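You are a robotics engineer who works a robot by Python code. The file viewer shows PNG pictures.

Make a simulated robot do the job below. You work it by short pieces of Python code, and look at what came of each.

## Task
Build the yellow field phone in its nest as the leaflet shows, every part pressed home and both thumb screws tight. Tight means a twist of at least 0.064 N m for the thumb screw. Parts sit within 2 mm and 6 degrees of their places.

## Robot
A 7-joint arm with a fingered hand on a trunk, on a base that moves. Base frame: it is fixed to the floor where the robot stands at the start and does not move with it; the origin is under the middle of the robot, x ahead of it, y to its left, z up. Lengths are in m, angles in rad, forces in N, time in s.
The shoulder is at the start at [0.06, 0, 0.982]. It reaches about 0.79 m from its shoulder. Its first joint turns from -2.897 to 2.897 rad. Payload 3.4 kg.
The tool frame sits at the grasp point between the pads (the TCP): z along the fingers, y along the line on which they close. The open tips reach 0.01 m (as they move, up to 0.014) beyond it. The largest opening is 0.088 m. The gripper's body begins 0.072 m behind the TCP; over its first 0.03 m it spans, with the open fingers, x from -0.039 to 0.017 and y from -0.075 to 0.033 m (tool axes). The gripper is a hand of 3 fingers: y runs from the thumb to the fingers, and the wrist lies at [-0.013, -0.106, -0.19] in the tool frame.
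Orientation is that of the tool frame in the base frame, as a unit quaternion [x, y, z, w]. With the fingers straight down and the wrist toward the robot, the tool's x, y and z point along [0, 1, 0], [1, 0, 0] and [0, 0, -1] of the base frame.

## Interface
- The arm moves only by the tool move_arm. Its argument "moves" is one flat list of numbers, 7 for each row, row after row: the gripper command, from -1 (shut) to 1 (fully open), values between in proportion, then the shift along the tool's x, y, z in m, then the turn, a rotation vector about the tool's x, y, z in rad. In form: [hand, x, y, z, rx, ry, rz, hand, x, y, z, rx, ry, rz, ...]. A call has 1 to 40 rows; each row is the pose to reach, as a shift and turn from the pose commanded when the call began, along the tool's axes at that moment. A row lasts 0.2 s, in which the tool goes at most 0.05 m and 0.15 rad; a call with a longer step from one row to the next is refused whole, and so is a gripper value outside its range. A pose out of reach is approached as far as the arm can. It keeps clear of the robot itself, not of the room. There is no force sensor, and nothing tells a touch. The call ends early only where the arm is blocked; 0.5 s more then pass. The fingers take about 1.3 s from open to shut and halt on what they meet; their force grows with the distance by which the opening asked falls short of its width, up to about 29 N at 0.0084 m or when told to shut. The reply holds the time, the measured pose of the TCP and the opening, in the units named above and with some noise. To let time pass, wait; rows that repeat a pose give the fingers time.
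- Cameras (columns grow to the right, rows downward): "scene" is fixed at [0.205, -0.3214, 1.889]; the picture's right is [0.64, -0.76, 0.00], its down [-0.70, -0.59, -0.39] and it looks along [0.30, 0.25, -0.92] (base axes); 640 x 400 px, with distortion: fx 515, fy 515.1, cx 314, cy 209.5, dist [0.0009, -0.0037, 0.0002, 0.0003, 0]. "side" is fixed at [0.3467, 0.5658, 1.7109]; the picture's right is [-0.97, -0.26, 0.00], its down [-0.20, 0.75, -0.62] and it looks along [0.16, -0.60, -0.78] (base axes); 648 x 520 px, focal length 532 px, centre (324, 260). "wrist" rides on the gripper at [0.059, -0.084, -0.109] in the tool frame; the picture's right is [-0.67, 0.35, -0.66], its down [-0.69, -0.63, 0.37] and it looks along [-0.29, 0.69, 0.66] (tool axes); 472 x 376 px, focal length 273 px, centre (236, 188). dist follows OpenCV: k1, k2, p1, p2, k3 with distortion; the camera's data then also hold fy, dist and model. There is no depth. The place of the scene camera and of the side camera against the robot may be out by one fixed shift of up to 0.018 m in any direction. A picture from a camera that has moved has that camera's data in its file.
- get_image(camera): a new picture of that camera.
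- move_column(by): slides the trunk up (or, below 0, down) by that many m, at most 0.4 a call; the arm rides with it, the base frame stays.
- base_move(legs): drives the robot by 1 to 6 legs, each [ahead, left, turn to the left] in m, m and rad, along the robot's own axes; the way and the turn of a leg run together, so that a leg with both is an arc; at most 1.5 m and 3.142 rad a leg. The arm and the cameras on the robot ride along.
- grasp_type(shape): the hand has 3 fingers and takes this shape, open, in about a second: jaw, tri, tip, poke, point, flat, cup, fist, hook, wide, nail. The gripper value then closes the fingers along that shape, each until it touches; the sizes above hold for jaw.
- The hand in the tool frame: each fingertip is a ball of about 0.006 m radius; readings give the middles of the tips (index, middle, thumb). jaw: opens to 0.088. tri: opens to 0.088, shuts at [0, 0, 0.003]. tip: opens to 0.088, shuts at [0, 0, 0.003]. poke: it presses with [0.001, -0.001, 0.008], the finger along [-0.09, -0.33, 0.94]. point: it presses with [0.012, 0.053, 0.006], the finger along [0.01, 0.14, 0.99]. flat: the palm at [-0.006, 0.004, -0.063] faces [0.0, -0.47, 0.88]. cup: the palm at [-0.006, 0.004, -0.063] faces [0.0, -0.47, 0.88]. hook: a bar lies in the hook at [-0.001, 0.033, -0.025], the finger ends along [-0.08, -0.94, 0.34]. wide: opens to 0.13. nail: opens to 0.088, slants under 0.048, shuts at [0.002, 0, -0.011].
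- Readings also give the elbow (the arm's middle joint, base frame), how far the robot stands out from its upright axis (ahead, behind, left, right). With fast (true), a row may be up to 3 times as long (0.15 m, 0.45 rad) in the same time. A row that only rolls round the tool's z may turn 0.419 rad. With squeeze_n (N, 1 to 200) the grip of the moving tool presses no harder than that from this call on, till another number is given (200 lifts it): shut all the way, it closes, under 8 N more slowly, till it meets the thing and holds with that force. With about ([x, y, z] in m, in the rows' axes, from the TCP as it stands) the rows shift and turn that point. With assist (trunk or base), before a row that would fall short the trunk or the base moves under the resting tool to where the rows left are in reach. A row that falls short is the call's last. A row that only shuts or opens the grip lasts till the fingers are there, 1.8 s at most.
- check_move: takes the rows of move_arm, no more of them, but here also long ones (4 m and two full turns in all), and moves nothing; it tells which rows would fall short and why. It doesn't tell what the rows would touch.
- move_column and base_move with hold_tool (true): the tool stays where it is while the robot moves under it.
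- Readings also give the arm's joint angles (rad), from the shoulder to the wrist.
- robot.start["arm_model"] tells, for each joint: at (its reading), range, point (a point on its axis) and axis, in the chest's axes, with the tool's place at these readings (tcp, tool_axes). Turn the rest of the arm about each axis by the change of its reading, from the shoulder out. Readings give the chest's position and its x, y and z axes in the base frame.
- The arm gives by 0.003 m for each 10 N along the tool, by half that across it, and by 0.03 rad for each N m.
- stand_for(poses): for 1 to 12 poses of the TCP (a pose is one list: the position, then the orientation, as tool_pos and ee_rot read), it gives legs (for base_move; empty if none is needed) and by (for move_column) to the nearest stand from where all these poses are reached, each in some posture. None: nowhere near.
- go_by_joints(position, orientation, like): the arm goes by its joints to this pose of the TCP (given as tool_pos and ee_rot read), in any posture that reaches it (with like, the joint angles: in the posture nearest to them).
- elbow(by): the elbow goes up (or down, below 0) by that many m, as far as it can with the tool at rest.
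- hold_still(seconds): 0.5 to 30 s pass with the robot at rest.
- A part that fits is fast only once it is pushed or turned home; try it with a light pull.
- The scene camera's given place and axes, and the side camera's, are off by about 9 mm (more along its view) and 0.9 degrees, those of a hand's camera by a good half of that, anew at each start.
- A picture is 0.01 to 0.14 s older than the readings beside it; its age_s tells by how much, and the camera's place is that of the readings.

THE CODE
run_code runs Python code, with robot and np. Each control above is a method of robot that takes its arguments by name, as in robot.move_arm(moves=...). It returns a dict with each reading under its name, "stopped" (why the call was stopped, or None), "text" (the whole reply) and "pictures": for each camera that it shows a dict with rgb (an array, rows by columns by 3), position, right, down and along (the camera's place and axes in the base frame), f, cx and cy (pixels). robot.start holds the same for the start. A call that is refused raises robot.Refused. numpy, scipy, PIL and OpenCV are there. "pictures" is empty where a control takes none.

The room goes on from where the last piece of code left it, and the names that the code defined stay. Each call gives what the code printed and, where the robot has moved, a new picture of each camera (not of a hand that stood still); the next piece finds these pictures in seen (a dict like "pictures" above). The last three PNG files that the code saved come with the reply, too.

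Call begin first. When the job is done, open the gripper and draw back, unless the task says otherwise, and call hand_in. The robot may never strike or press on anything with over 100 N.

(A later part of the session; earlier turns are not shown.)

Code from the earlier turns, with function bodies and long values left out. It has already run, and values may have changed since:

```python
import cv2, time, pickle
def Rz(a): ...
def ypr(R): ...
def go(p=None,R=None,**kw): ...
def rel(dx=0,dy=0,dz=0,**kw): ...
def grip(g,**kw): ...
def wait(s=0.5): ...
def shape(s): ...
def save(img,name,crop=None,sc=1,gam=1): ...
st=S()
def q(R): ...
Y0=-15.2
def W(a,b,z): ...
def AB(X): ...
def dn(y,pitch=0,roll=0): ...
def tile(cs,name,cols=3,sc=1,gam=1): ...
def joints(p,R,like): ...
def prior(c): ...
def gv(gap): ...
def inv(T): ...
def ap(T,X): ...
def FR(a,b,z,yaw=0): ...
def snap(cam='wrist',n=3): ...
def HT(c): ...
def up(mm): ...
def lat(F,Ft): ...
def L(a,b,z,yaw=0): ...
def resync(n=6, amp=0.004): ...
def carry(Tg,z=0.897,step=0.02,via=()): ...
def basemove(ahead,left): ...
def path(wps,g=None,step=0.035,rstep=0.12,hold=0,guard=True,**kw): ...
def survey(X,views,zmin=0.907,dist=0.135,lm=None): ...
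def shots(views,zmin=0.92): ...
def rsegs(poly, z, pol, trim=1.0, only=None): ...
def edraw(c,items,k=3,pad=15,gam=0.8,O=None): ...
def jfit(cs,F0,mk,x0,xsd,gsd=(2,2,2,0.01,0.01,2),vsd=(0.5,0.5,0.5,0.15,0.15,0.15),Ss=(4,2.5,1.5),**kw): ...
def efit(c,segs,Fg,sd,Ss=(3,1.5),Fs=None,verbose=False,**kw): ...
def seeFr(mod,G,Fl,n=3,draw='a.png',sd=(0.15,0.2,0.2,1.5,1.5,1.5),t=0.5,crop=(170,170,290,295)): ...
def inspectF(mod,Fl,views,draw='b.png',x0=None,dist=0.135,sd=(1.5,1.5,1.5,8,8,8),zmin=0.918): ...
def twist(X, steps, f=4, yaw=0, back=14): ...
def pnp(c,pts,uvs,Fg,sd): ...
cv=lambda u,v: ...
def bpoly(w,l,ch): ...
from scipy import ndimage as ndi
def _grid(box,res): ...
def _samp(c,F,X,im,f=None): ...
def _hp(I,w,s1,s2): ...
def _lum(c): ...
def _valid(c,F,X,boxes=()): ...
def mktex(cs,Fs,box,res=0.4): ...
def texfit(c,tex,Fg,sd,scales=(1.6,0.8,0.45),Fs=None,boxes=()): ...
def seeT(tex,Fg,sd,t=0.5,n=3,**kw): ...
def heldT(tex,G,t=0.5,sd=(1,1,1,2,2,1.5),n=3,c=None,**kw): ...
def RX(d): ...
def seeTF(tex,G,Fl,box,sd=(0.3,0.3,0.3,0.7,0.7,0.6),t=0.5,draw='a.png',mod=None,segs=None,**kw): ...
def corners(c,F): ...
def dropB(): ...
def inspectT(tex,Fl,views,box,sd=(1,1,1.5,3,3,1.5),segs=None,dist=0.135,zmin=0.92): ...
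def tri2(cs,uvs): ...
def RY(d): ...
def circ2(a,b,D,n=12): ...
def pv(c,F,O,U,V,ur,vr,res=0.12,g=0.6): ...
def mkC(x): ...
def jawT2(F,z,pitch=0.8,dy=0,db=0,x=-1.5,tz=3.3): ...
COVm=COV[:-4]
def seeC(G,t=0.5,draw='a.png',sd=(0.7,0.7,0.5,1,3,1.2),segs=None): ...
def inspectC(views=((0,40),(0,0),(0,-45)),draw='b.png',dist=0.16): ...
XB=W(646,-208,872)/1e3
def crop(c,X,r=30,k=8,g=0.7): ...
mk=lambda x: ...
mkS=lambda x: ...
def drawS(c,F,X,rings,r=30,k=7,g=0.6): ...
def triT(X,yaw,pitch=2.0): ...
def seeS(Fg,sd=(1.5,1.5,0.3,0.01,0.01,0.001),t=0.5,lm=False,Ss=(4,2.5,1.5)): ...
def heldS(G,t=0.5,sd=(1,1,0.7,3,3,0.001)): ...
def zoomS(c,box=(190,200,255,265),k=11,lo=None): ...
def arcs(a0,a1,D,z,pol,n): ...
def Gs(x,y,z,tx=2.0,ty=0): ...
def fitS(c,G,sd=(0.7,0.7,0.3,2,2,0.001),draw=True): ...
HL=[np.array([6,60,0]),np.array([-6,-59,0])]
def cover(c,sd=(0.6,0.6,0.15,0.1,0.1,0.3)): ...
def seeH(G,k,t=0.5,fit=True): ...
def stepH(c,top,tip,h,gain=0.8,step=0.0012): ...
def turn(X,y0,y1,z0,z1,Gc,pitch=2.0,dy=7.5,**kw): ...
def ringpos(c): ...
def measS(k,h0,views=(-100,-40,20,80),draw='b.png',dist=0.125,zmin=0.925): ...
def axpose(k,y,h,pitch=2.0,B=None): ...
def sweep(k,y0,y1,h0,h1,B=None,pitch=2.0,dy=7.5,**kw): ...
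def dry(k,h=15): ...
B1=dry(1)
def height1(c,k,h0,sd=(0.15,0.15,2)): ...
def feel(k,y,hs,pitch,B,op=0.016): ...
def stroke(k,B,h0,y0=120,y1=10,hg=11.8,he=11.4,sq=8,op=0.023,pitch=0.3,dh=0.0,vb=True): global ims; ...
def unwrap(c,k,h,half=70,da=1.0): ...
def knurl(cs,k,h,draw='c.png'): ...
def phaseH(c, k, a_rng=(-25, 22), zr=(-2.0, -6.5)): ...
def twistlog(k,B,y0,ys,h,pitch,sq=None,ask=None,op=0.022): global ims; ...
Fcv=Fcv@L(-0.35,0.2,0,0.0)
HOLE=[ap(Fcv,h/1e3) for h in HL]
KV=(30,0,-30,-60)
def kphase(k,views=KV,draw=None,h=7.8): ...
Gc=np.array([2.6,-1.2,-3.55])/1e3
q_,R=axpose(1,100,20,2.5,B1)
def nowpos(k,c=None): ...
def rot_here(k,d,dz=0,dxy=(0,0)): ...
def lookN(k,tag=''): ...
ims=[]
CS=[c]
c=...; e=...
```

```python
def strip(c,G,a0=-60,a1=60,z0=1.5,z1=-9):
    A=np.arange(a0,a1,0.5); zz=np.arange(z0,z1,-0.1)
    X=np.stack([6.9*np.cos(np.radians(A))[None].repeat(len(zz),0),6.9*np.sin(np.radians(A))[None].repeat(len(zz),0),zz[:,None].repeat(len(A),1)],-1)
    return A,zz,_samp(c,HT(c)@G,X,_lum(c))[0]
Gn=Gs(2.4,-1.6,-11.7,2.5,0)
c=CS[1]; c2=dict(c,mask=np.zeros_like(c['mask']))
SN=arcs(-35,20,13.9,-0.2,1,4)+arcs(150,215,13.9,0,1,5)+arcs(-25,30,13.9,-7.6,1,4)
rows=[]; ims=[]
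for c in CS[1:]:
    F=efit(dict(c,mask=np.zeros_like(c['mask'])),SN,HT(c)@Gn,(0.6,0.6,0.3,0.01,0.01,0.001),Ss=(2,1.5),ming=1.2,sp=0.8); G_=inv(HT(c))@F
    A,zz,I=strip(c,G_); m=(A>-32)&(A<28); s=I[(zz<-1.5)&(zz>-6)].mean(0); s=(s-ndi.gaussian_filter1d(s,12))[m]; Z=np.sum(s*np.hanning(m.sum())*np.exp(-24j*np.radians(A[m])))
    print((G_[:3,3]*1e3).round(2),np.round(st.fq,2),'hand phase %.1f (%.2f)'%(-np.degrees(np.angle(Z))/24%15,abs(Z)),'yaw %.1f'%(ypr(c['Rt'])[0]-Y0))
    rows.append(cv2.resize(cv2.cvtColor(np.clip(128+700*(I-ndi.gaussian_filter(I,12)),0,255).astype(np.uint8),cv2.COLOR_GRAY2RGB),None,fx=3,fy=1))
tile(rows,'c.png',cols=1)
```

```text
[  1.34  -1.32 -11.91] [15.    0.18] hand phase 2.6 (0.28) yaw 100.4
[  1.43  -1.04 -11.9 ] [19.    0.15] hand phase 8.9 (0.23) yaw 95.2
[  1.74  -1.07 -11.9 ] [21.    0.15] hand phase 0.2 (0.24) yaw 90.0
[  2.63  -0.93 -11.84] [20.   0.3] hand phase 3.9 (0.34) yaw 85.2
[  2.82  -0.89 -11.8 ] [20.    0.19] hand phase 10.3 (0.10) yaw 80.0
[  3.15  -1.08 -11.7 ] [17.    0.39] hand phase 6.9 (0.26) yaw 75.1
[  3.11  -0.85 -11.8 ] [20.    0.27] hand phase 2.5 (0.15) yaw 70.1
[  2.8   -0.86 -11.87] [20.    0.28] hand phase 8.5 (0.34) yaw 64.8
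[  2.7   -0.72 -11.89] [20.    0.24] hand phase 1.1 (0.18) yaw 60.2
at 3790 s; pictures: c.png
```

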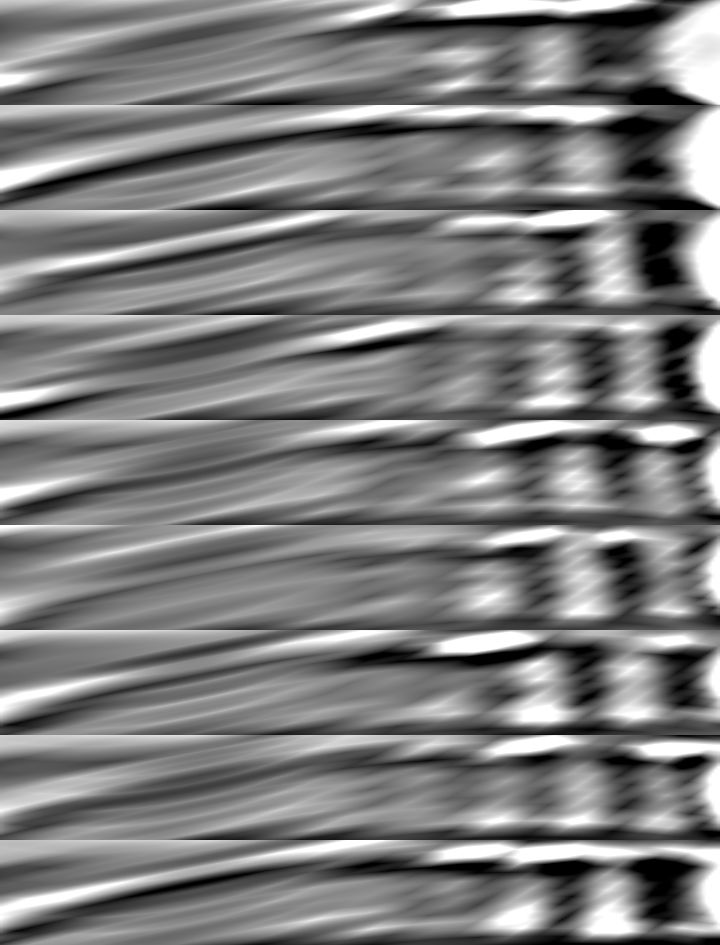

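```python
grip(gv(0.020),squeeze_n=200); go(st.p+[0,0,0.006],step=0.003); go(np.r_[st.p[:2],0.945],step=0.012); go(np.r_[(W(500,100,0)/1e3)[:2],0.96],dn(0))
basemove(0.04,-0.27); go(np.r_[st.p[:2],0.99]); joints(np.r_[(W(560,-200,0)/1e3)[:2],0.99],dn(0),[0,0.25,0,1.8,0,0.6,0]); resync()
csS2=survey(XB,[(-45,(165,170)),(-5,(165,170)),(30,(165,170))],zmin=0.90,dist=0.11)
xs2,FB,FsS2,_=jfit(csS2,FR(645.5,-207.5,874.2,0),mkS,[13.9],[0.1],gsd=(2,2,0.3,0.001,0.001,0.001),vsd=(0.4,0.4,0.3,0.02,0.02,0.02),Ss=(4,2.5,1.5),ming=3,sp=1.0)
tile([drawS(c,F,XB,[(0,13.9,(255,0,255)),(-7.8,14,(0,255,255))]) for c,F in zip(csS2,FsS2)],'b.png',cols=4)
```

```text
base None [ 0.0379 -0.1394  1.0151]
 t 3798.2 p [ 0.4771 -0.3016  0.9622] ypr [-15.27  -0.25   0.05] err mm [0.4 1.1 0.4] rot mrad [4. 1. 3.] gap 0.0201 stop None
 t 3803.1 p [ 0.488  -0.3382  0.9898] ypr [-15.37   0.13  -0.39] err mm [ 0.   1.6 -0.2] rot mrad [-2. -7.  3.] gap 0.0201 stop None
[-2.414, -0.126, -2.58, 1.864, 0.079, 0.534, -0.241] [ 0.1564 -0.1662  1.2671]
resync [-1.08  0.03  0.1 ] [-3.8  1.7 -1.9]
  hand abz [ 596.48 -223.29  900.41] vs cmd [ 1.38  0.73 -0.6 ] vs read [0.7 0.3 0.1] rot [-0.14 -0.11  0.24] ms1
fitobj: nothing seen
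fitobj: nothing seen
x [13.85] n 48 mad 0.16 views [[0.0, -0.0, 0.0], [-0.1, -0.3, -0.0], [-0.2, 0.3, -0.0]]
abz [ 640.73 -207.81  874.16] yaw -0.00 tilt(about b,a) 0.00 -0.00
at 3818 s; pictures: scene, wrist, side, b.png
```

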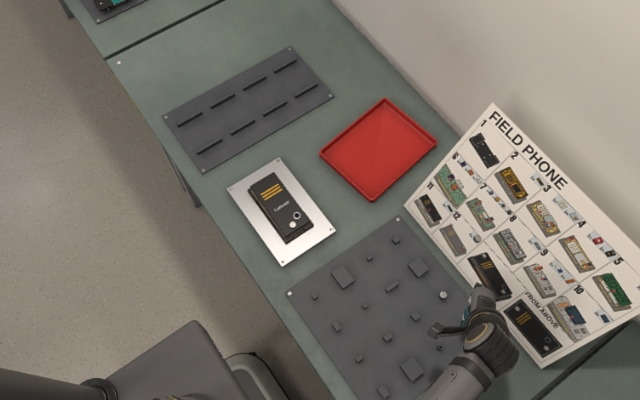

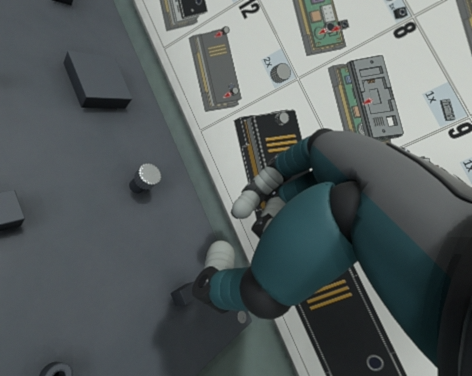

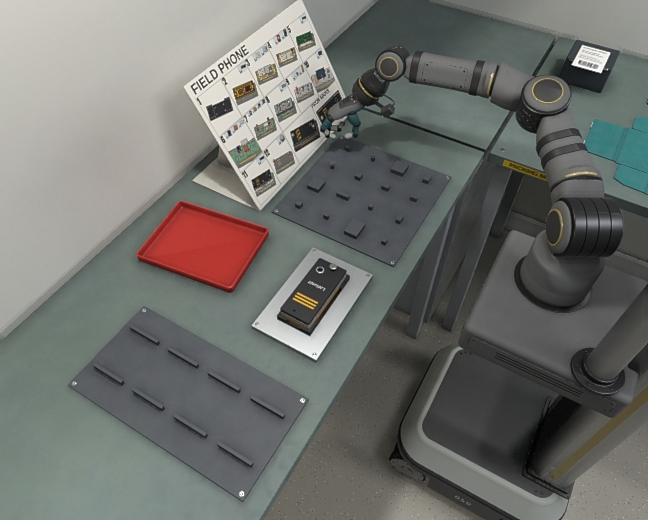

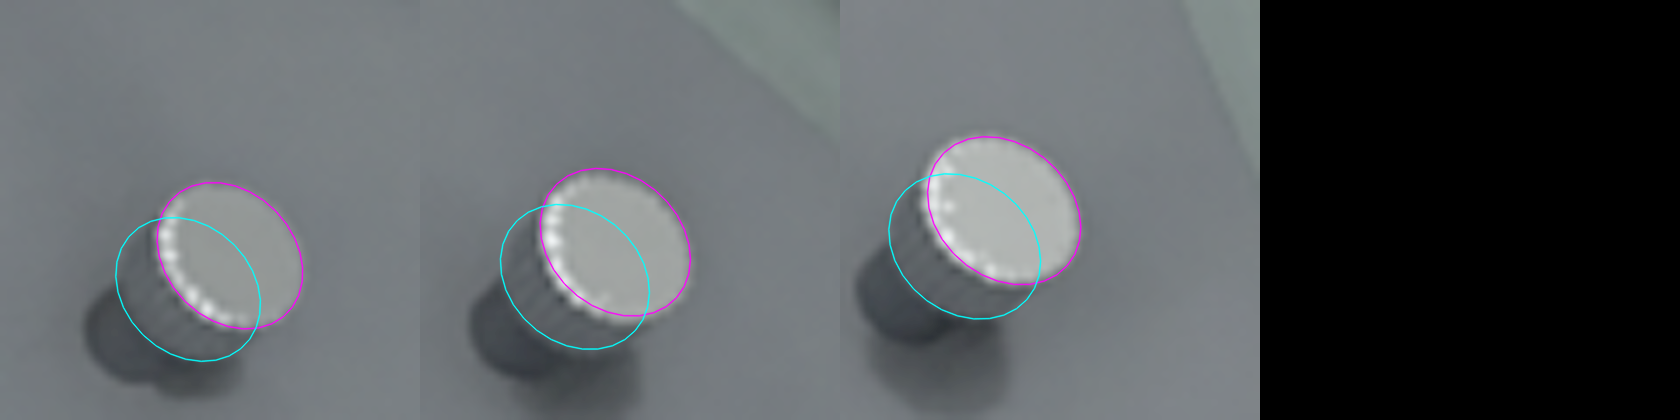

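```python
xs2,FB,FsS2,_=jfit(csS2,FB,mkS,[13.9],[0.1],gsd=(2,2,0.3,0.001,0.001,0.001),vsd=(0.6,0.6,0.3,0.02,0.02,0.02),Ss=(3,2,1.5),ming=3,sp=1.0)
FT=FR(569.7,-281.4,866.3,0); TUBE=rsegs(circ2(0,0,10,12),0,1,0.2)
go(np.r_[st.p[:2],0.91]); R=dn(45,2.5); p=FT[:3,3]+[0,0,-0.0112]-R@Gc
path([(np.r_[p[:2],0.91],R)]); go(p+[0,0,0.016],step=0.008); wait(0.5); c=snap(n=3)
F=efit(c,TUBE,FT,(2,2,0.3,0.001,0.001,0.001),Ss=(4,2,1.5),ming=2,sp=1.0); print(lat(F,FT).round(2),st.fq,(AB(HT(c)[:3,3]-c['cp'])*1e3).round(1))
save(drawS(c,F,F[:3,3],[(0,10,(255,0,255)),(-12.5,10,(0,255,255))],r=90,k=4),'a.png')
```

```text
x [13.9] n 96 mad 0.09 views [[0.4, 0.0, 0.0], [-0.2, -0.5, -0.0], [-0.2, 0.4, 0.0]]
abz [ 640.3  -207.88  874.18] yaw -0.00 tilt(about b,a) -0.00 -0.00
[ 0.38  0.54  0.03  0.   -0.   -0.  ] (15, 0.22311498448782147) [1.3 1.5 0. ]
at 3822 s; pictures: scene, wrist, side, a.png
```

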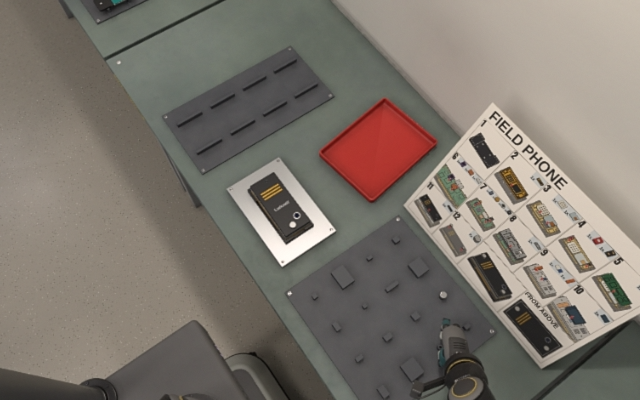

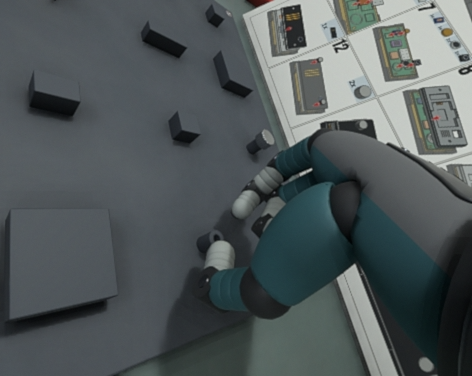

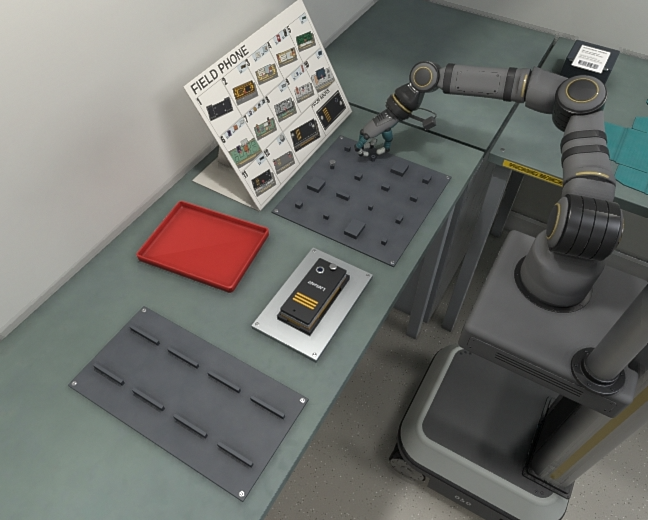

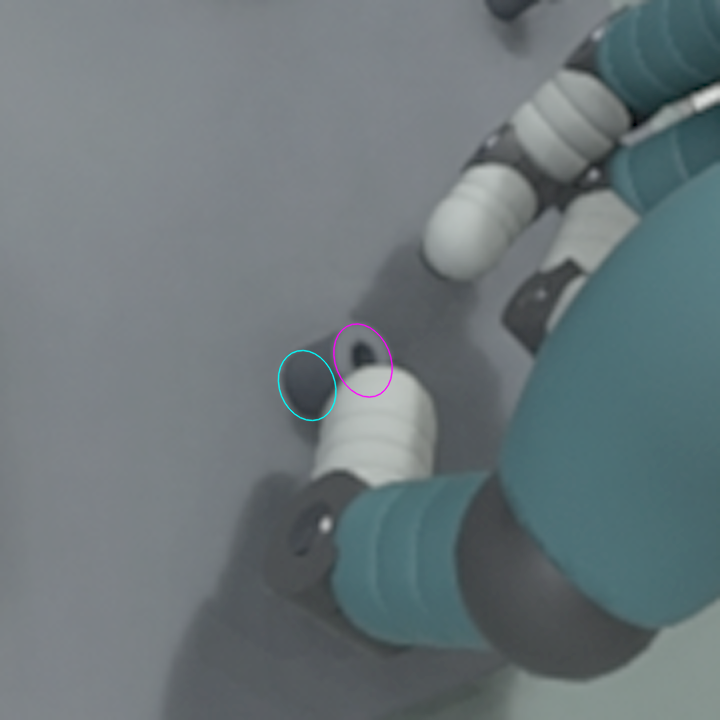

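```python
def zlog(tag,z0):
    wait(0.5); c=snap(n=2); pr=prior(c)[0]; zt=(pr+c['cR']@Gc)[2]*1e3-z0; zc=(c['cp']+c['cR']@Gc)[2]*1e3-z0
    print('  ',tag,'cmd %.1f read %.1f give %.1f'%(zc,zt,zt-zc),'gap',st.last['finger_gap'],(c['tips'][[0,2]]*1e3).round(1).tolist()); ims.append(zoomS(c,box=(195,185,265,270),k=3.5)); return zt,zc,c
ims=[]
p=c['cp']+(F[:3,3]-(HT(c)[:3,3]+HT(c)[:3,:3]@Gc))*[1,1,0]; p[2]=0.85375+0.0045-(R@Gc)[2]
go(p,step=0.003); zt,zc,c=zlog('open',853.75)
grip(-1,squeeze_n=15); zt,zc,c=zlog('shut',853.75)
for i in range(11):
    go(st.p-[0,0,0.001],step=0.001); zt,zc,c=zlog(str(i+1),853.75)
    if zt<0.6: break
grip(gv(0.020),squeeze_n=200) if zt-zc<1 else (go(st.p+[0,0,(zt-zc)/1e3],step=0.002),grip(gv(0.020),squeeze_n=200))
go(st.p+[0,0,0.02],step=0.005); tile(ims,'a.png',cols=7)
```

```text
open cmd 4.5 read 4.8 give 0.3 gap 0.0201 [[1.4, 15.8, -10.7], [1.8, -17.1, -10.8]]
   shut cmd 4.5 read 5.2 give 0.7 gap 0.0042 [[4.7, 7.6, -10.7], [2.3, -10.2, -12.0]]
   1 cmd 3.5 read 5.2 give 1.7 gap 0.004 [[4.5, 6.2, -11.0], [2.3, -10.2, -12.0]]
   2 cmd 2.5 read 5.0 give 2.5 gap 0.0043 [[4.5, 6.2, -11.0], [2.3, -10.2, -12.0]]
   3 cmd 1.5 read 4.4 give 2.9 gap 0.0042 [[4.5, 6.2, -11.0], [2.3, -10.2, -12.0]]
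   4 cmd 0.5 read 3.0 give 2.5 gap 0.0048 [[2.6, 6.3, -10.5], [3.1, -12.9, -12.5]]
   5 cmd -0.5 read 2.8 give 3.3 gap 0.005 [[3.0, 5.3, -10.8], [3.1, -12.9, -12.5]]
   6 cmd -1.5 read 2.0 give 3.5 gap 0.0053 [[3.0, 5.3, -10.8], [3.1, -12.9, -12.5]]
   7 cmd -2.5 read 1.8 give 4.3 gap 0.0054 [[3.0, 5.3, -10.8], [3.1, -12.9, -12.5]]
   8 cmd -3.5 read 2.2 give 5.7 gap 0.0057 [[3.0, 5.3, -10.8], [3.1, -12.9, -12.5]]
   9 cmd -4.5 read 1.2 give 5.7 gap 0.006 [[3.0, 5.3, -10.8], [3.1, -12.9, -12.5]]
   10 cmd -5.5 read -0.5 give 5.0 gap 0.006 [[3.0, 5.3, -10.8], [2.7, -11.5, -12.2]]
at 3839 s; pictures: scene, wrist, side, a.png
```

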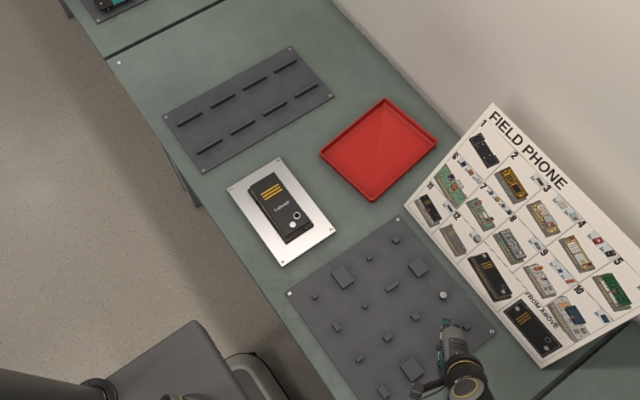

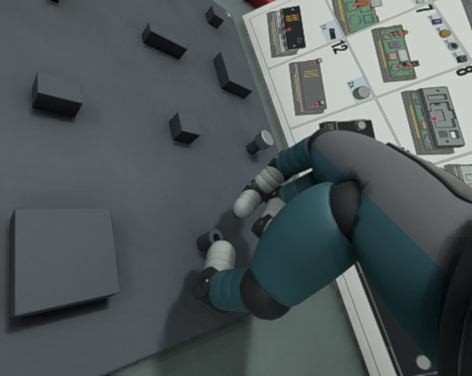

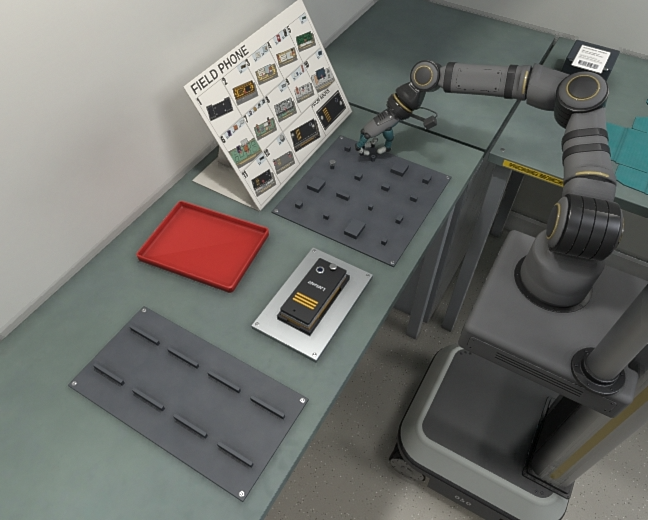

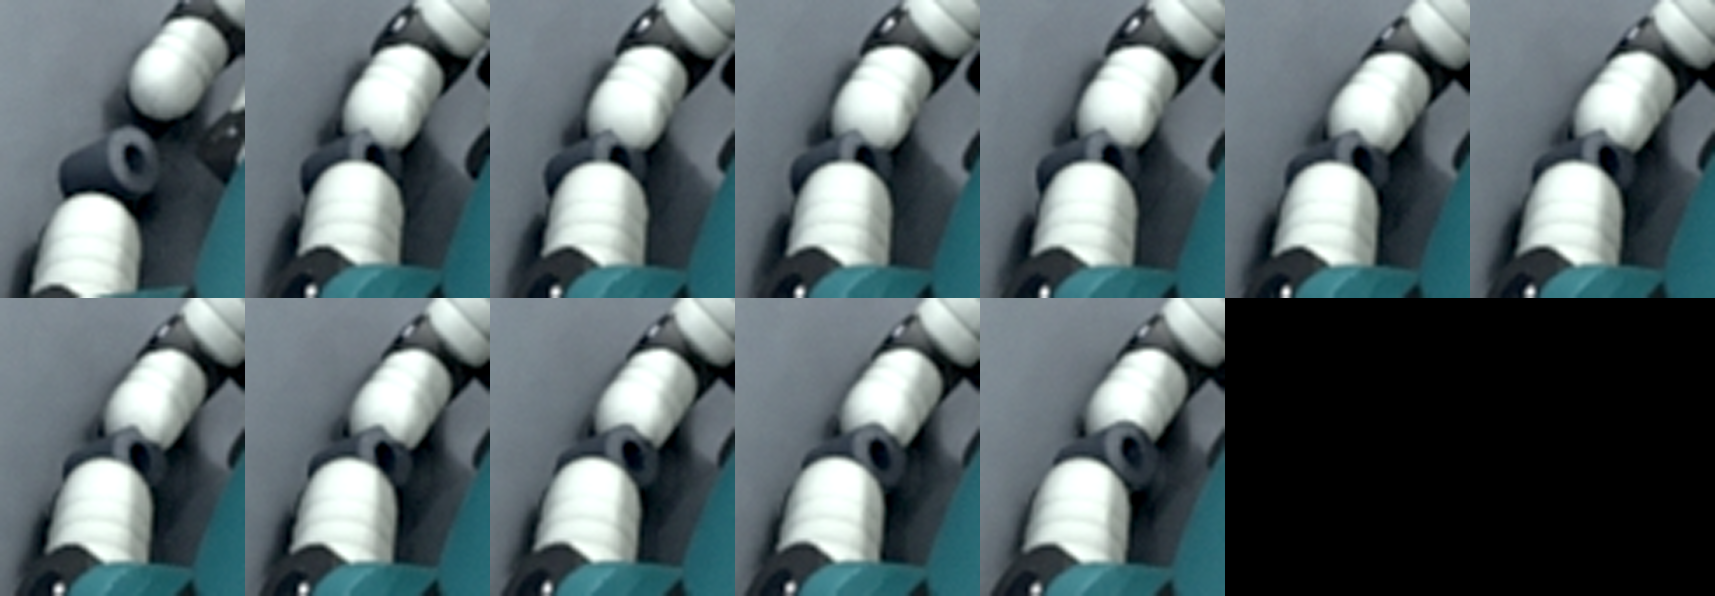

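```python
ims=[]
go(p+[0,0,0.003],step=0.004); go(p-[0,0,0.0003],step=0.002); zt,zc,c=zlog('open',853.75)
grip(-1,squeeze_n=200); zt,zc,c=zlog('shut',853.75); zt,zc,c=zlog('shut',853.75)
for i in range(12):
    go(st.p-[0,0,0.001],step=0.001); zt,zc,c=zlog(str(i+1),853.75)
    if zt<1.2: break
go(st.p+[0,0,max(0,zt-zc-0.5)/1e3],step=0.002); grip(gv(0.020),squeeze_n=200)
go(st.p+[0,0,0.02],step=0.005); tile(ims,'a.png',cols=7)
```

```text
open cmd 4.2 read 4.3 give 0.1 gap 0.0215 [[2.2, 16.0, -10.8], [1.4, -17.4, -12.9]]
   shut cmd 4.2 read 4.4 give 0.2 gap 0.0042 [[2.6, 5.9, -9.9], [2.2, -11.0, -12.4]]
   shut cmd 4.2 read 4.4 give 0.2 gap 0.0042 [[2.6, 5.9, -9.9], [2.2, -11.0, -12.4]]
   1 cmd 3.2 read 4.3 give 1.1 gap 0.0043 [[2.6, 5.9, -9.9], [2.2, -11.0, -12.4]]
   2 cmd 2.2 read 4.2 give 2.0 gap 0.0036 [[2.6, 5.9, -9.9], [2.2, -11.0, -12.4]]
   3 cmd 1.2 read 4.1 give 2.9 gap 0.0036 [[2.6, 5.9, -9.9], [2.2, -11.0, -12.4]]
   4 cmd 0.2 read 4.1 give 3.9 gap 0.0035 [[2.6, 5.9, -9.9], [2.2, -11.0, -12.4]]
   5 cmd -0.8 read 4.0 give 4.8 gap 0.0036 [[2.6, 5.9, -9.9], [2.2, -11.0, -12.4]]
   6 cmd -1.8 read 3.7 give 5.5 gap 0.0038 [[2.6, 5.9, -9.9], [2.2, -11.0, -12.4]]
   7 cmd -2.8 read 3.7 give 6.5 gap 0.0038 [[2.6, 5.9, -9.9], [2.2, -11.0, -12.4]]
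   8 cmd -3.8 read 3.6 give 7.4 gap 0.0038 [[2.6, 5.9, -9.9], [2.2, -11.0, -12.4]]
   9 cmd -4.8 read 2.7 give 7.5 gap 0.0044 [[2.6, 5.9, -9.9], [2.2, -11.0, -12.4]]
   10 cmd -5.8 read 2.5 give 8.3 gap 0.0045 [[3.6, 5.7, -10.8], [2.2, -11.0, -12.4]]
   11 cmd -6.8 read 1.2 give 8.0 gap 0.005 [[3.6, 5.7, -10.8], [2.2, -11.0, -12.4]]
   12 cmd -7.8 read 1.1 give 8.9 gap 0.0051 [[3.6, 5.7, -10.8], [2.2, -11.0, -12.4]]
at 3858 s; pictures: scene, wrist, side, a.png
```

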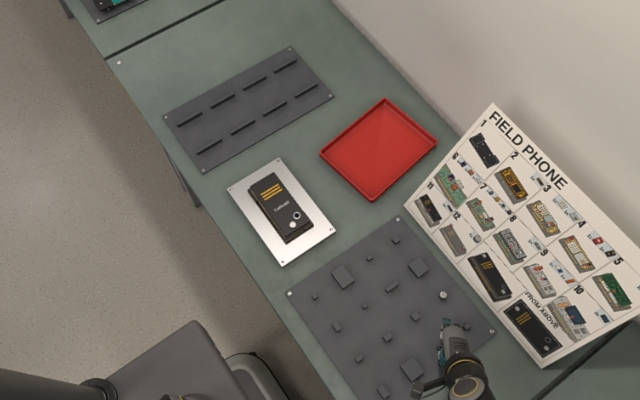

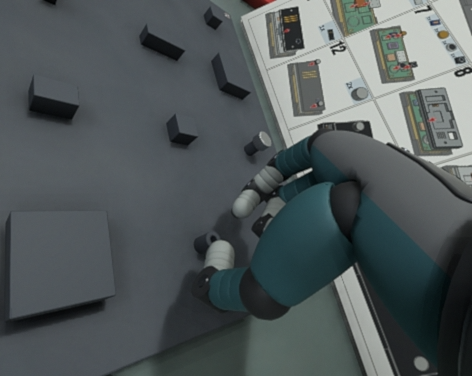

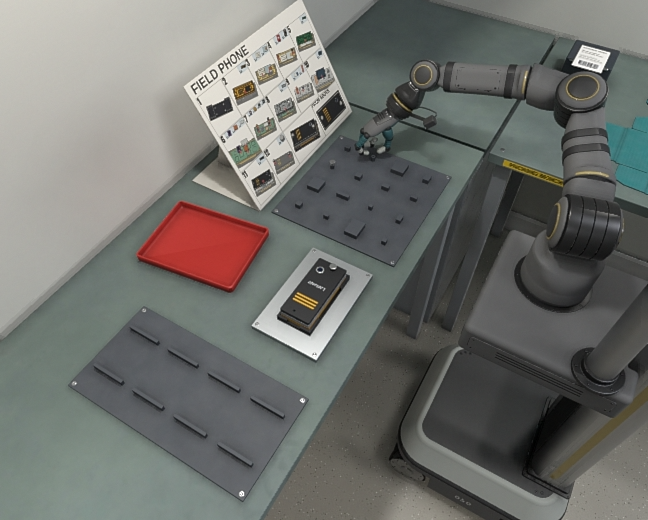

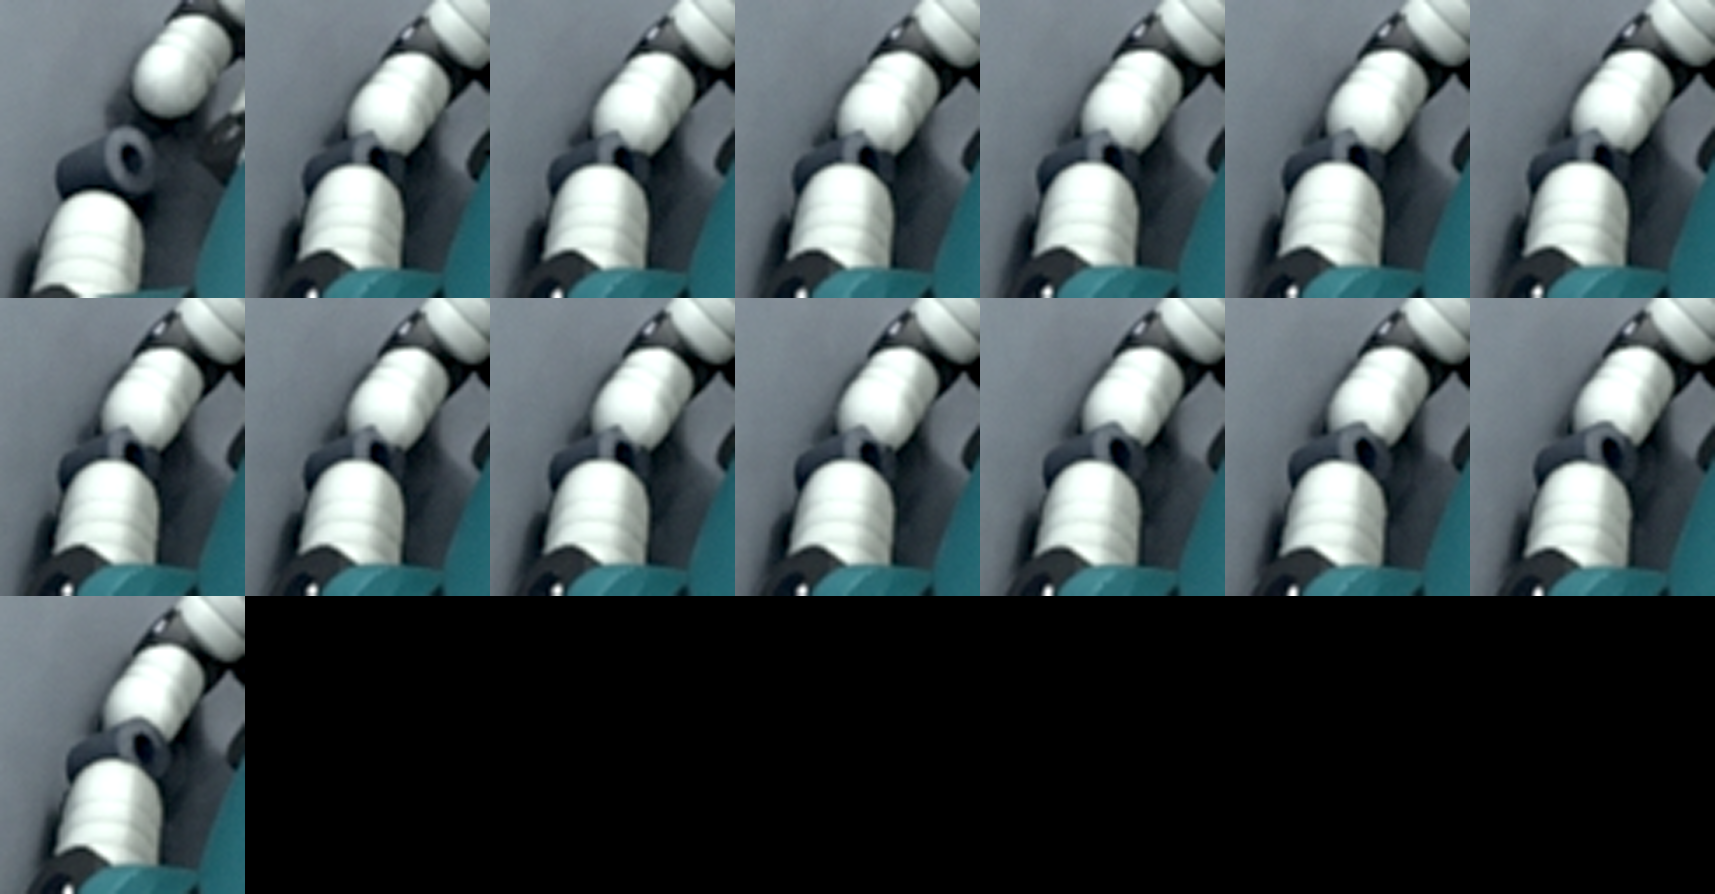

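```python
go(np.r_[st.p[:2],0.915],dn(10)); shape('tri'); grip(gv(0.023),squeeze_n=200)
FB=FB@L(0,0,0.2)
Tg=triT(FB[:3,3]-[0,0,0.0032],0)
carry(up(12)@Tg,0.915,0.03); c,G,F=seeS(FB)
save(drawS(c,F,F[:3,3],[(0,13.9,(255,0,255)),(-8,14,(0,255,255))],r=60,k=6),'a.png')
```

```text
t 3866.0 in hand xyz [-1.61 -0.75 11.81] tilt about y -0.2 about x 2.3 gap 0.0229 tips [[18.3, 8.6, 9.4], [17.8, -5.3, 10.0], [-17.8, 2.0, 7.9]] [15.    0.07]
at 3866 s; pictures: scene, wrist, side, a.png
```

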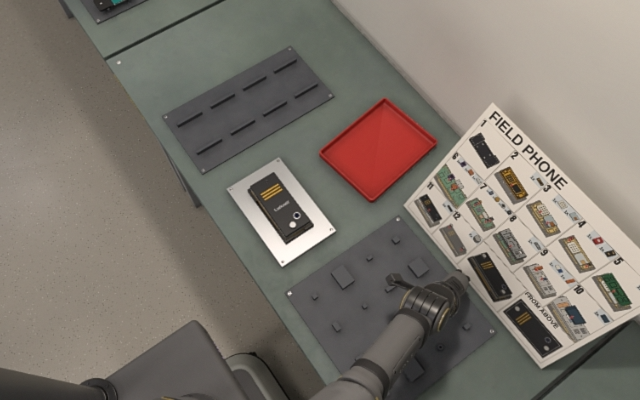

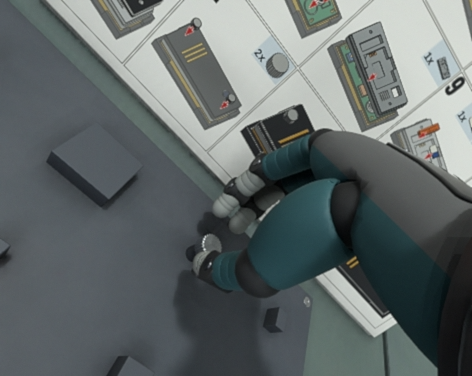

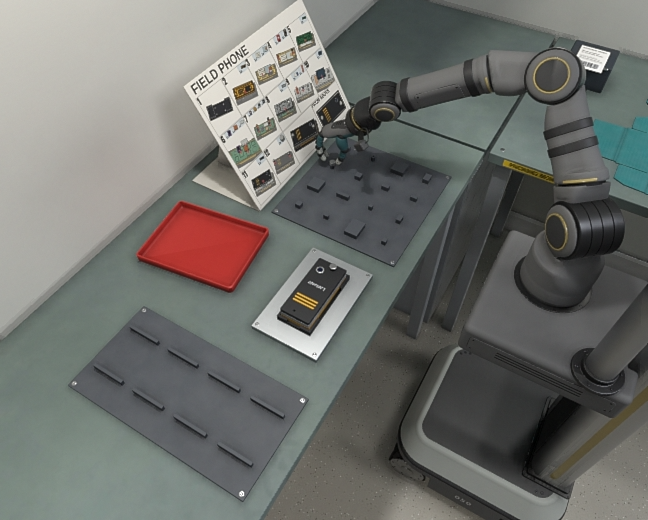

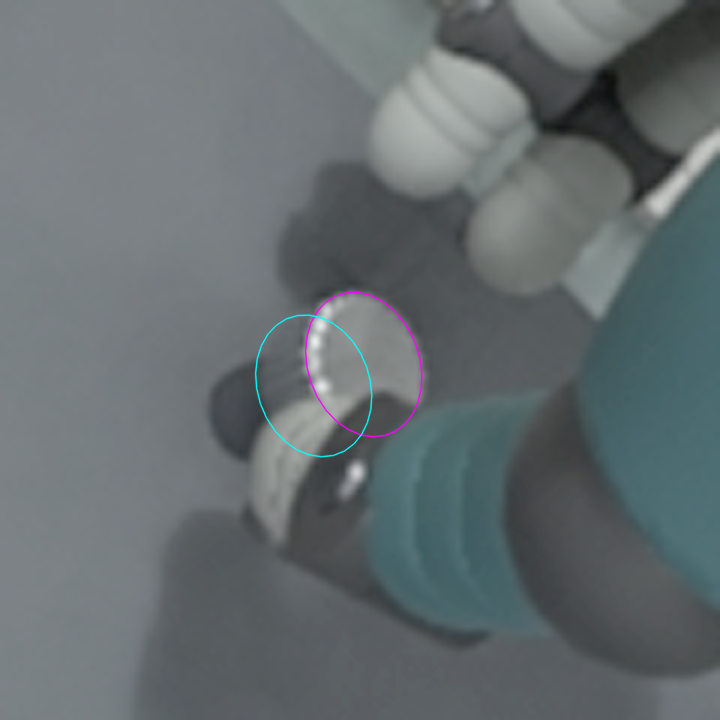

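```python
d=(F[:3,3]-(HT(c)@inv(Tg)@FB)[:3,3]); print((AB(d)*1e3).round(2))
go(c['cp']+d*[0.9,0.9,0.5],step=0.003); go(c['cp']+d*[0.9,0.9,1],step=0.003); c,G,F=seeS(FB,Ss=(3,1.5))
e=G[:3,3]*1e3-[-0.2,0.7,-0.4]; print(e.round(2))
if np.abs(e).max()>0.7: go(c['cp']+c['cR']@e*0.8/1e3,step=0.002); c,G,F=seeS(FB,Ss=(3,1.5))
ims=[]; G=Gs(*(G[:3,3]*1e3))
grip(-1,squeeze_n=6); wait(0.5); c=snap(n=3); G,F=fitS(c,G)
rel(dz=0.007,step=0.002); rel(dz=0.012,step=0.003); wait(0.5); c=snap(n=3); G,F=fitS(c,G)
tile(ims,'a.png',cols=3)
```

```text
[ -1.07  -1.57 -12.17]
  t 3868.4 in hand xyz [-0.78 -0.21 -0.56] tilt about y -0.3 about x 2.3 gap 0.0229 tips [[18.3, 7.8, -3.0], [17.8, -6.1, -2.4], [-17.8, 1.2, -4.5]] [11.    0.06]
[-0.58 -0.91 -0.16]
  t 3869.5 in hand xyz [-0.2   0.78 -0.03] tilt about y -0.2 about x 2.3 gap 0.0229 tips [[17.3, 7.2, -2.5], [16.8, -6.7, -1.9], [-18.8, 0.6, -4.0]] [12.    0.11]
  t 3871.4 in hand xyz [-0.97  1.27 -0.14] tilt about y 1.1 about x 1.5 gap 0.0077 [[7.0, 7.8, 3.3], [-6.7, 11.6, 4.0], [-0.3, -11.6, 1.7]] [17.    0.14]
  t 3874.2 in hand xyz [-1.3   1.3  -0.18] tilt about y 0.9 about x 1.8 gap 0.0077 [[7.0, 7.8, 3.3], [-7.7, 9.5, 2.6], [-0.3, -11.6, 1.7]] [23.    0.11]
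at 3874 s; pictures: scene, wrist, side, a.png
```

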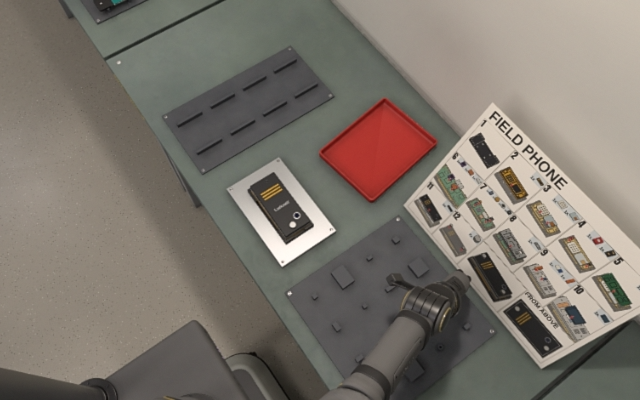

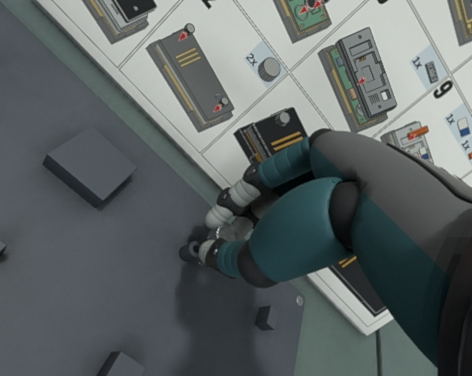

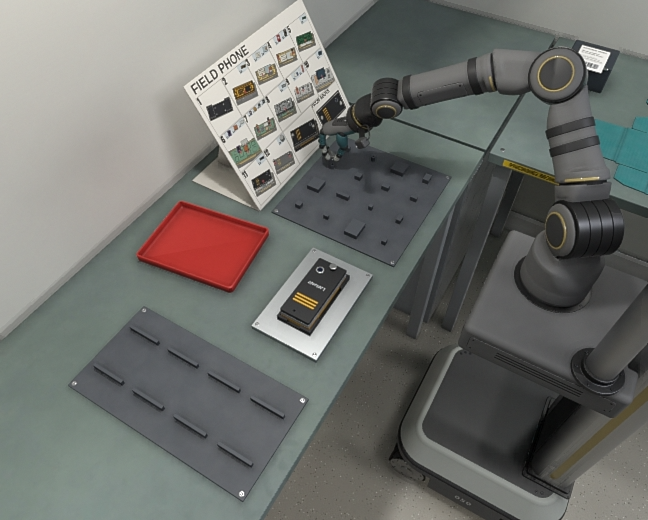

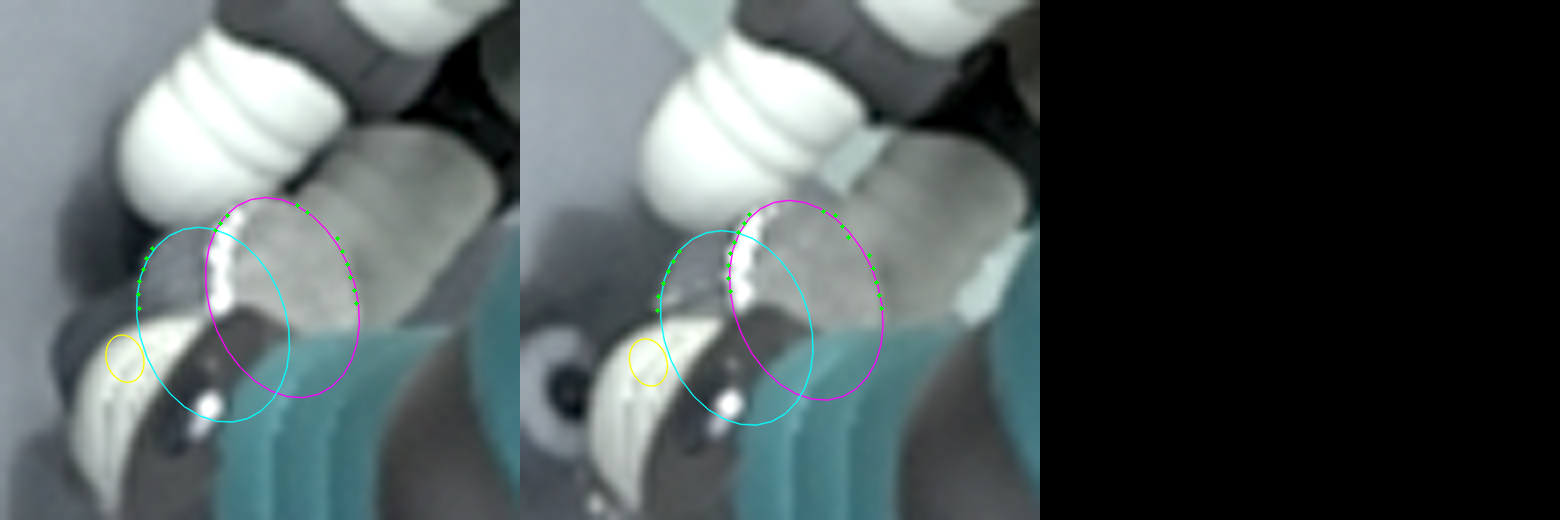

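```python
GS=G.copy()
go(np.r_[st.p[:2],0.945],step=0.02); go(np.r_[(W(530,-130,0)/1e3)[:2],0.95],step=0.03)
basemove(-0.04,0.30); resync()
k=0; G=Gs(-1.2,1.1,-0.2,2.0,0.5); R=dn(85,2.0); p=HOLE[k]+[0,0,0.024]-R@G[:3,3]
go(np.r_[p[:2],0.935],R,step=0.02); go(p,step=0.006); ims=[]; c,G2,top,tip=seeH(G,k)
ims.append(edraw(c,[(c['Fcv'],COVm[:12]+COVm[32:38],(255,0,255))],k=2.5,pad=50)); tile(ims,'a.png',cols=2); print(st.last['joint angles'])
```

```text
base None [-0.0018  0.1598  1.0147]
 t 3879.1 p [0.5192 0.0348 0.9515] ypr [-14.96   2.34   0.23] err mm [0.7 0.3 0.7] rot mrad [-6.  4. -6.] gap 0.0077 stop None
resync [-0.37  0.55  0.75] [ 2.5 -6.1  6. ]
  t 3891.0 in hand xyz [-1.31  1.3  -0.3 ] tilt about y -0.2 about x 1.9 gap 0.0073 [[6.8, 7.6, 3.1], [-7.5, 9.8, 3.3], [0.3, -10.5, 2.8]] [22.   0.3]
     head [ 0.11  1.01 23.82] tip [0.18 1.08 5.82] h-cmd [ 0.5  0.3 -0.3] cover [ 0.16 -0.44 -0.04 -0.32] [132.     0.09]
[-2.063, -1.189, -1.621, 1.606, -0.583, 1.161, -1.124]
at 3891 s; pictures: scene, wrist, side, a.png
```

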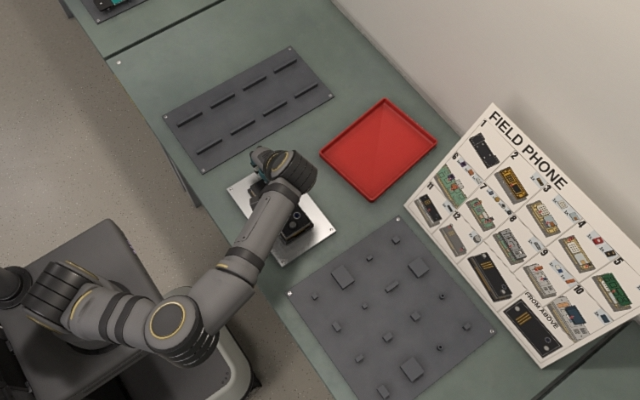

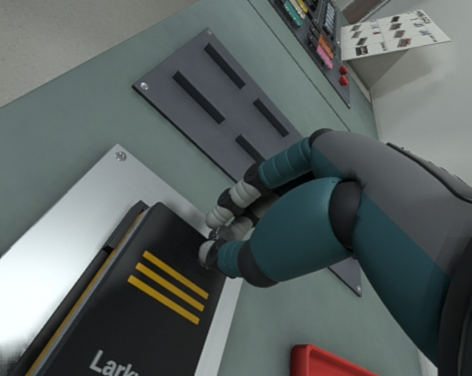

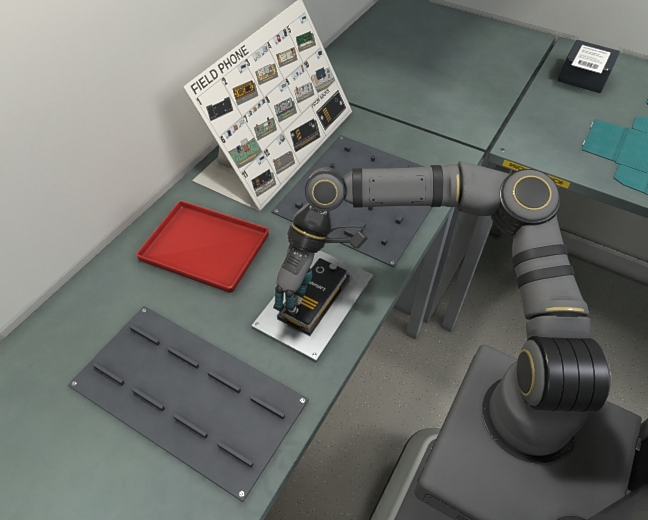

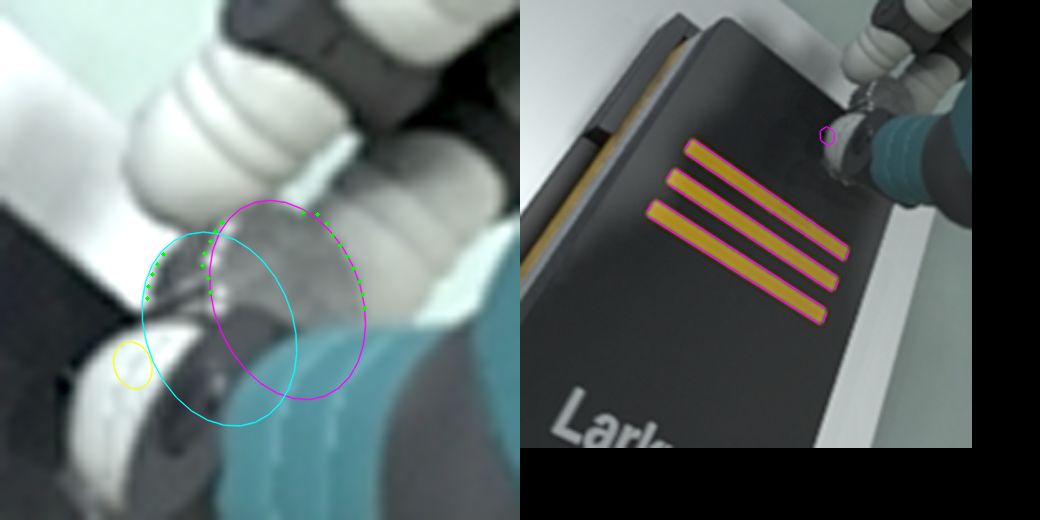

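```python
ims=[]; G=Gs(-1.3,1.25,-0.25,2.0,0)
stepH(c,top,tip,21,gain=0.9,step=0.002); c,G2,top,tip=seeH(G,k)
for dz in (1.5,1.5,1.5,1.5,1.2,1.2,1.0):
    e=0.5*(top+tip); go(c['cp']+W(-0.5*e[0],-0.5*e[1],-dz)/1e3,step=0.001); c,G2,top,tip=seeH(G,k)
    if (c['P']-c['cp'])[2]>0.0012: break
tile(ims,'a.png',cols=4)
```

```text
t 3892.1 in hand xyz [-1.22  1.3  -0.27] tilt about y -0.5 about x 1.9 gap 0.0073 [[6.8, 7.6, 3.1], [-7.5, 9.8, 3.3], [0.3, -10.5, 2.8]] [22.    0.17]
     head [ 0.16 -0.33 21.05] tip [ 0.34 -0.27  3.05] h-cmd [ 0.7 -0.  -0.3] cover [ 0.14 -0.41 -0.04 -0.31] [132.     0.09]
  t 3893.3 in hand xyz [-0.93  1.18 -0.16] tilt about y -0.3 about x 1.7 gap 0.0067 [[6.8, 7.6, 3.1], [-7.5, 9.8, 3.3], [0.9, -10.9, 3.3]] [22.    0.22]
     head [-0.29 -0.26 19.58] tip [-0.19 -0.13  1.58] h-cmd [ 0.7 -0.1 -0.1] cover [ 0.15 -0.46 -0.04 -0.31] [132.     0.08]
  t 3894.5 in hand xyz [-1.09  1.3  -0.24] tilt about y -0.5 about x 1.6 gap 0.0081 [[6.8, 7.6, 3.1], [-7.5, 9.8, 3.3], [-0.2, -11.5, 2.0]] [22.    0.14]
     head [-0.36  0.07 18.03] tip [-0.18  0.22  0.03] h-cmd [ 0.4  0.  -0.3] cover [ 0.18 -0.48 -0.03 -0.29] [132.     0.09]
  t 3895.6 in hand xyz [-1.1   1.26 -0.23] tilt about y -0.5 about x 1.6 gap 0.0081 [[6.8, 7.6, 3.1], [-7.5, 9.8, 3.3], [-0.2, -11.5, 2.0]] [21.    0.17]
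     head [-0.48  0.2  16.58] tip [-0.31  0.34 -1.42] h-cmd [ 0.1  0.4 -0.2] cover [ 0.16 -0.38 -0.03 -0.3 ] [132.     0.11]
  t 3896.7 in hand xyz [-1.08  1.27 -0.23] tilt about y -0.4 about x 1.6 gap 0.0081 [[6.8, 7.6, 3.1], [-7.5, 9.8, 3.3], [-0.2, -11.5, 2.0]] [22.    0.15]
     head [ 0.24 -0.26 15.27] tip [ 0.39 -0.12 -2.73] h-cmd [0.6 0.  0. ] cover [ 0.17 -0.42 -0.04 -0.32] [132.     0.09]
  t 3898.0 in hand xyz [-1.04  1.31 -0.24] tilt about y -0.4 about x 1.6 gap 0.0081 [[6.8, 7.6, 3.1], [-7.5, 9.8, 3.3], [-0.2, -11.5, 2.0]] [22.    0.17]
     head [-0.04  0.01 13.78] tip [ 0.1   0.16 -4.22] h-cmd [ 0.6  0.1 -0.3] cover [ 0.2  -0.47 -0.04 -0.3 ] [132.    0.1]
  t 3898.9 in hand xyz [-1.03  1.34 -0.25] tilt about y -0.4 about x 1.6 gap 0.0081 [[6.8, 7.6, 3.1], [-7.5, 9.8, 3.3], [-0.2, -11.5, 2.0]] [22.    0.13]
     head [-0.18  0.27 13.22] tip [-0.03  0.43 -4.78] h-cmd [0.4 0.4 0.3] cover [ 0.17 -0.46 -0.04 -0.3 ] [132.     0.12]
  t 3900.3 in hand xyz [-1.05  1.39 -0.26] tilt about y -0.4 about x 1.7 gap 0.0082 [[6.8, 7.6, 3.1], [-7.5, 9.8, 3.3], [-0.2, -11.5, 2.0]] [23.    0.12]
     head [-0.06 -0.27 11.99] tip [ 0.1  -0.15 -6.01] h-cmd [ 0.1 -0.1  0.1] cover [-0.04 -0.49 -0.05 -0.16] [132.     0.09]
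at 3900 s; pictures: scene, wrist, side
```

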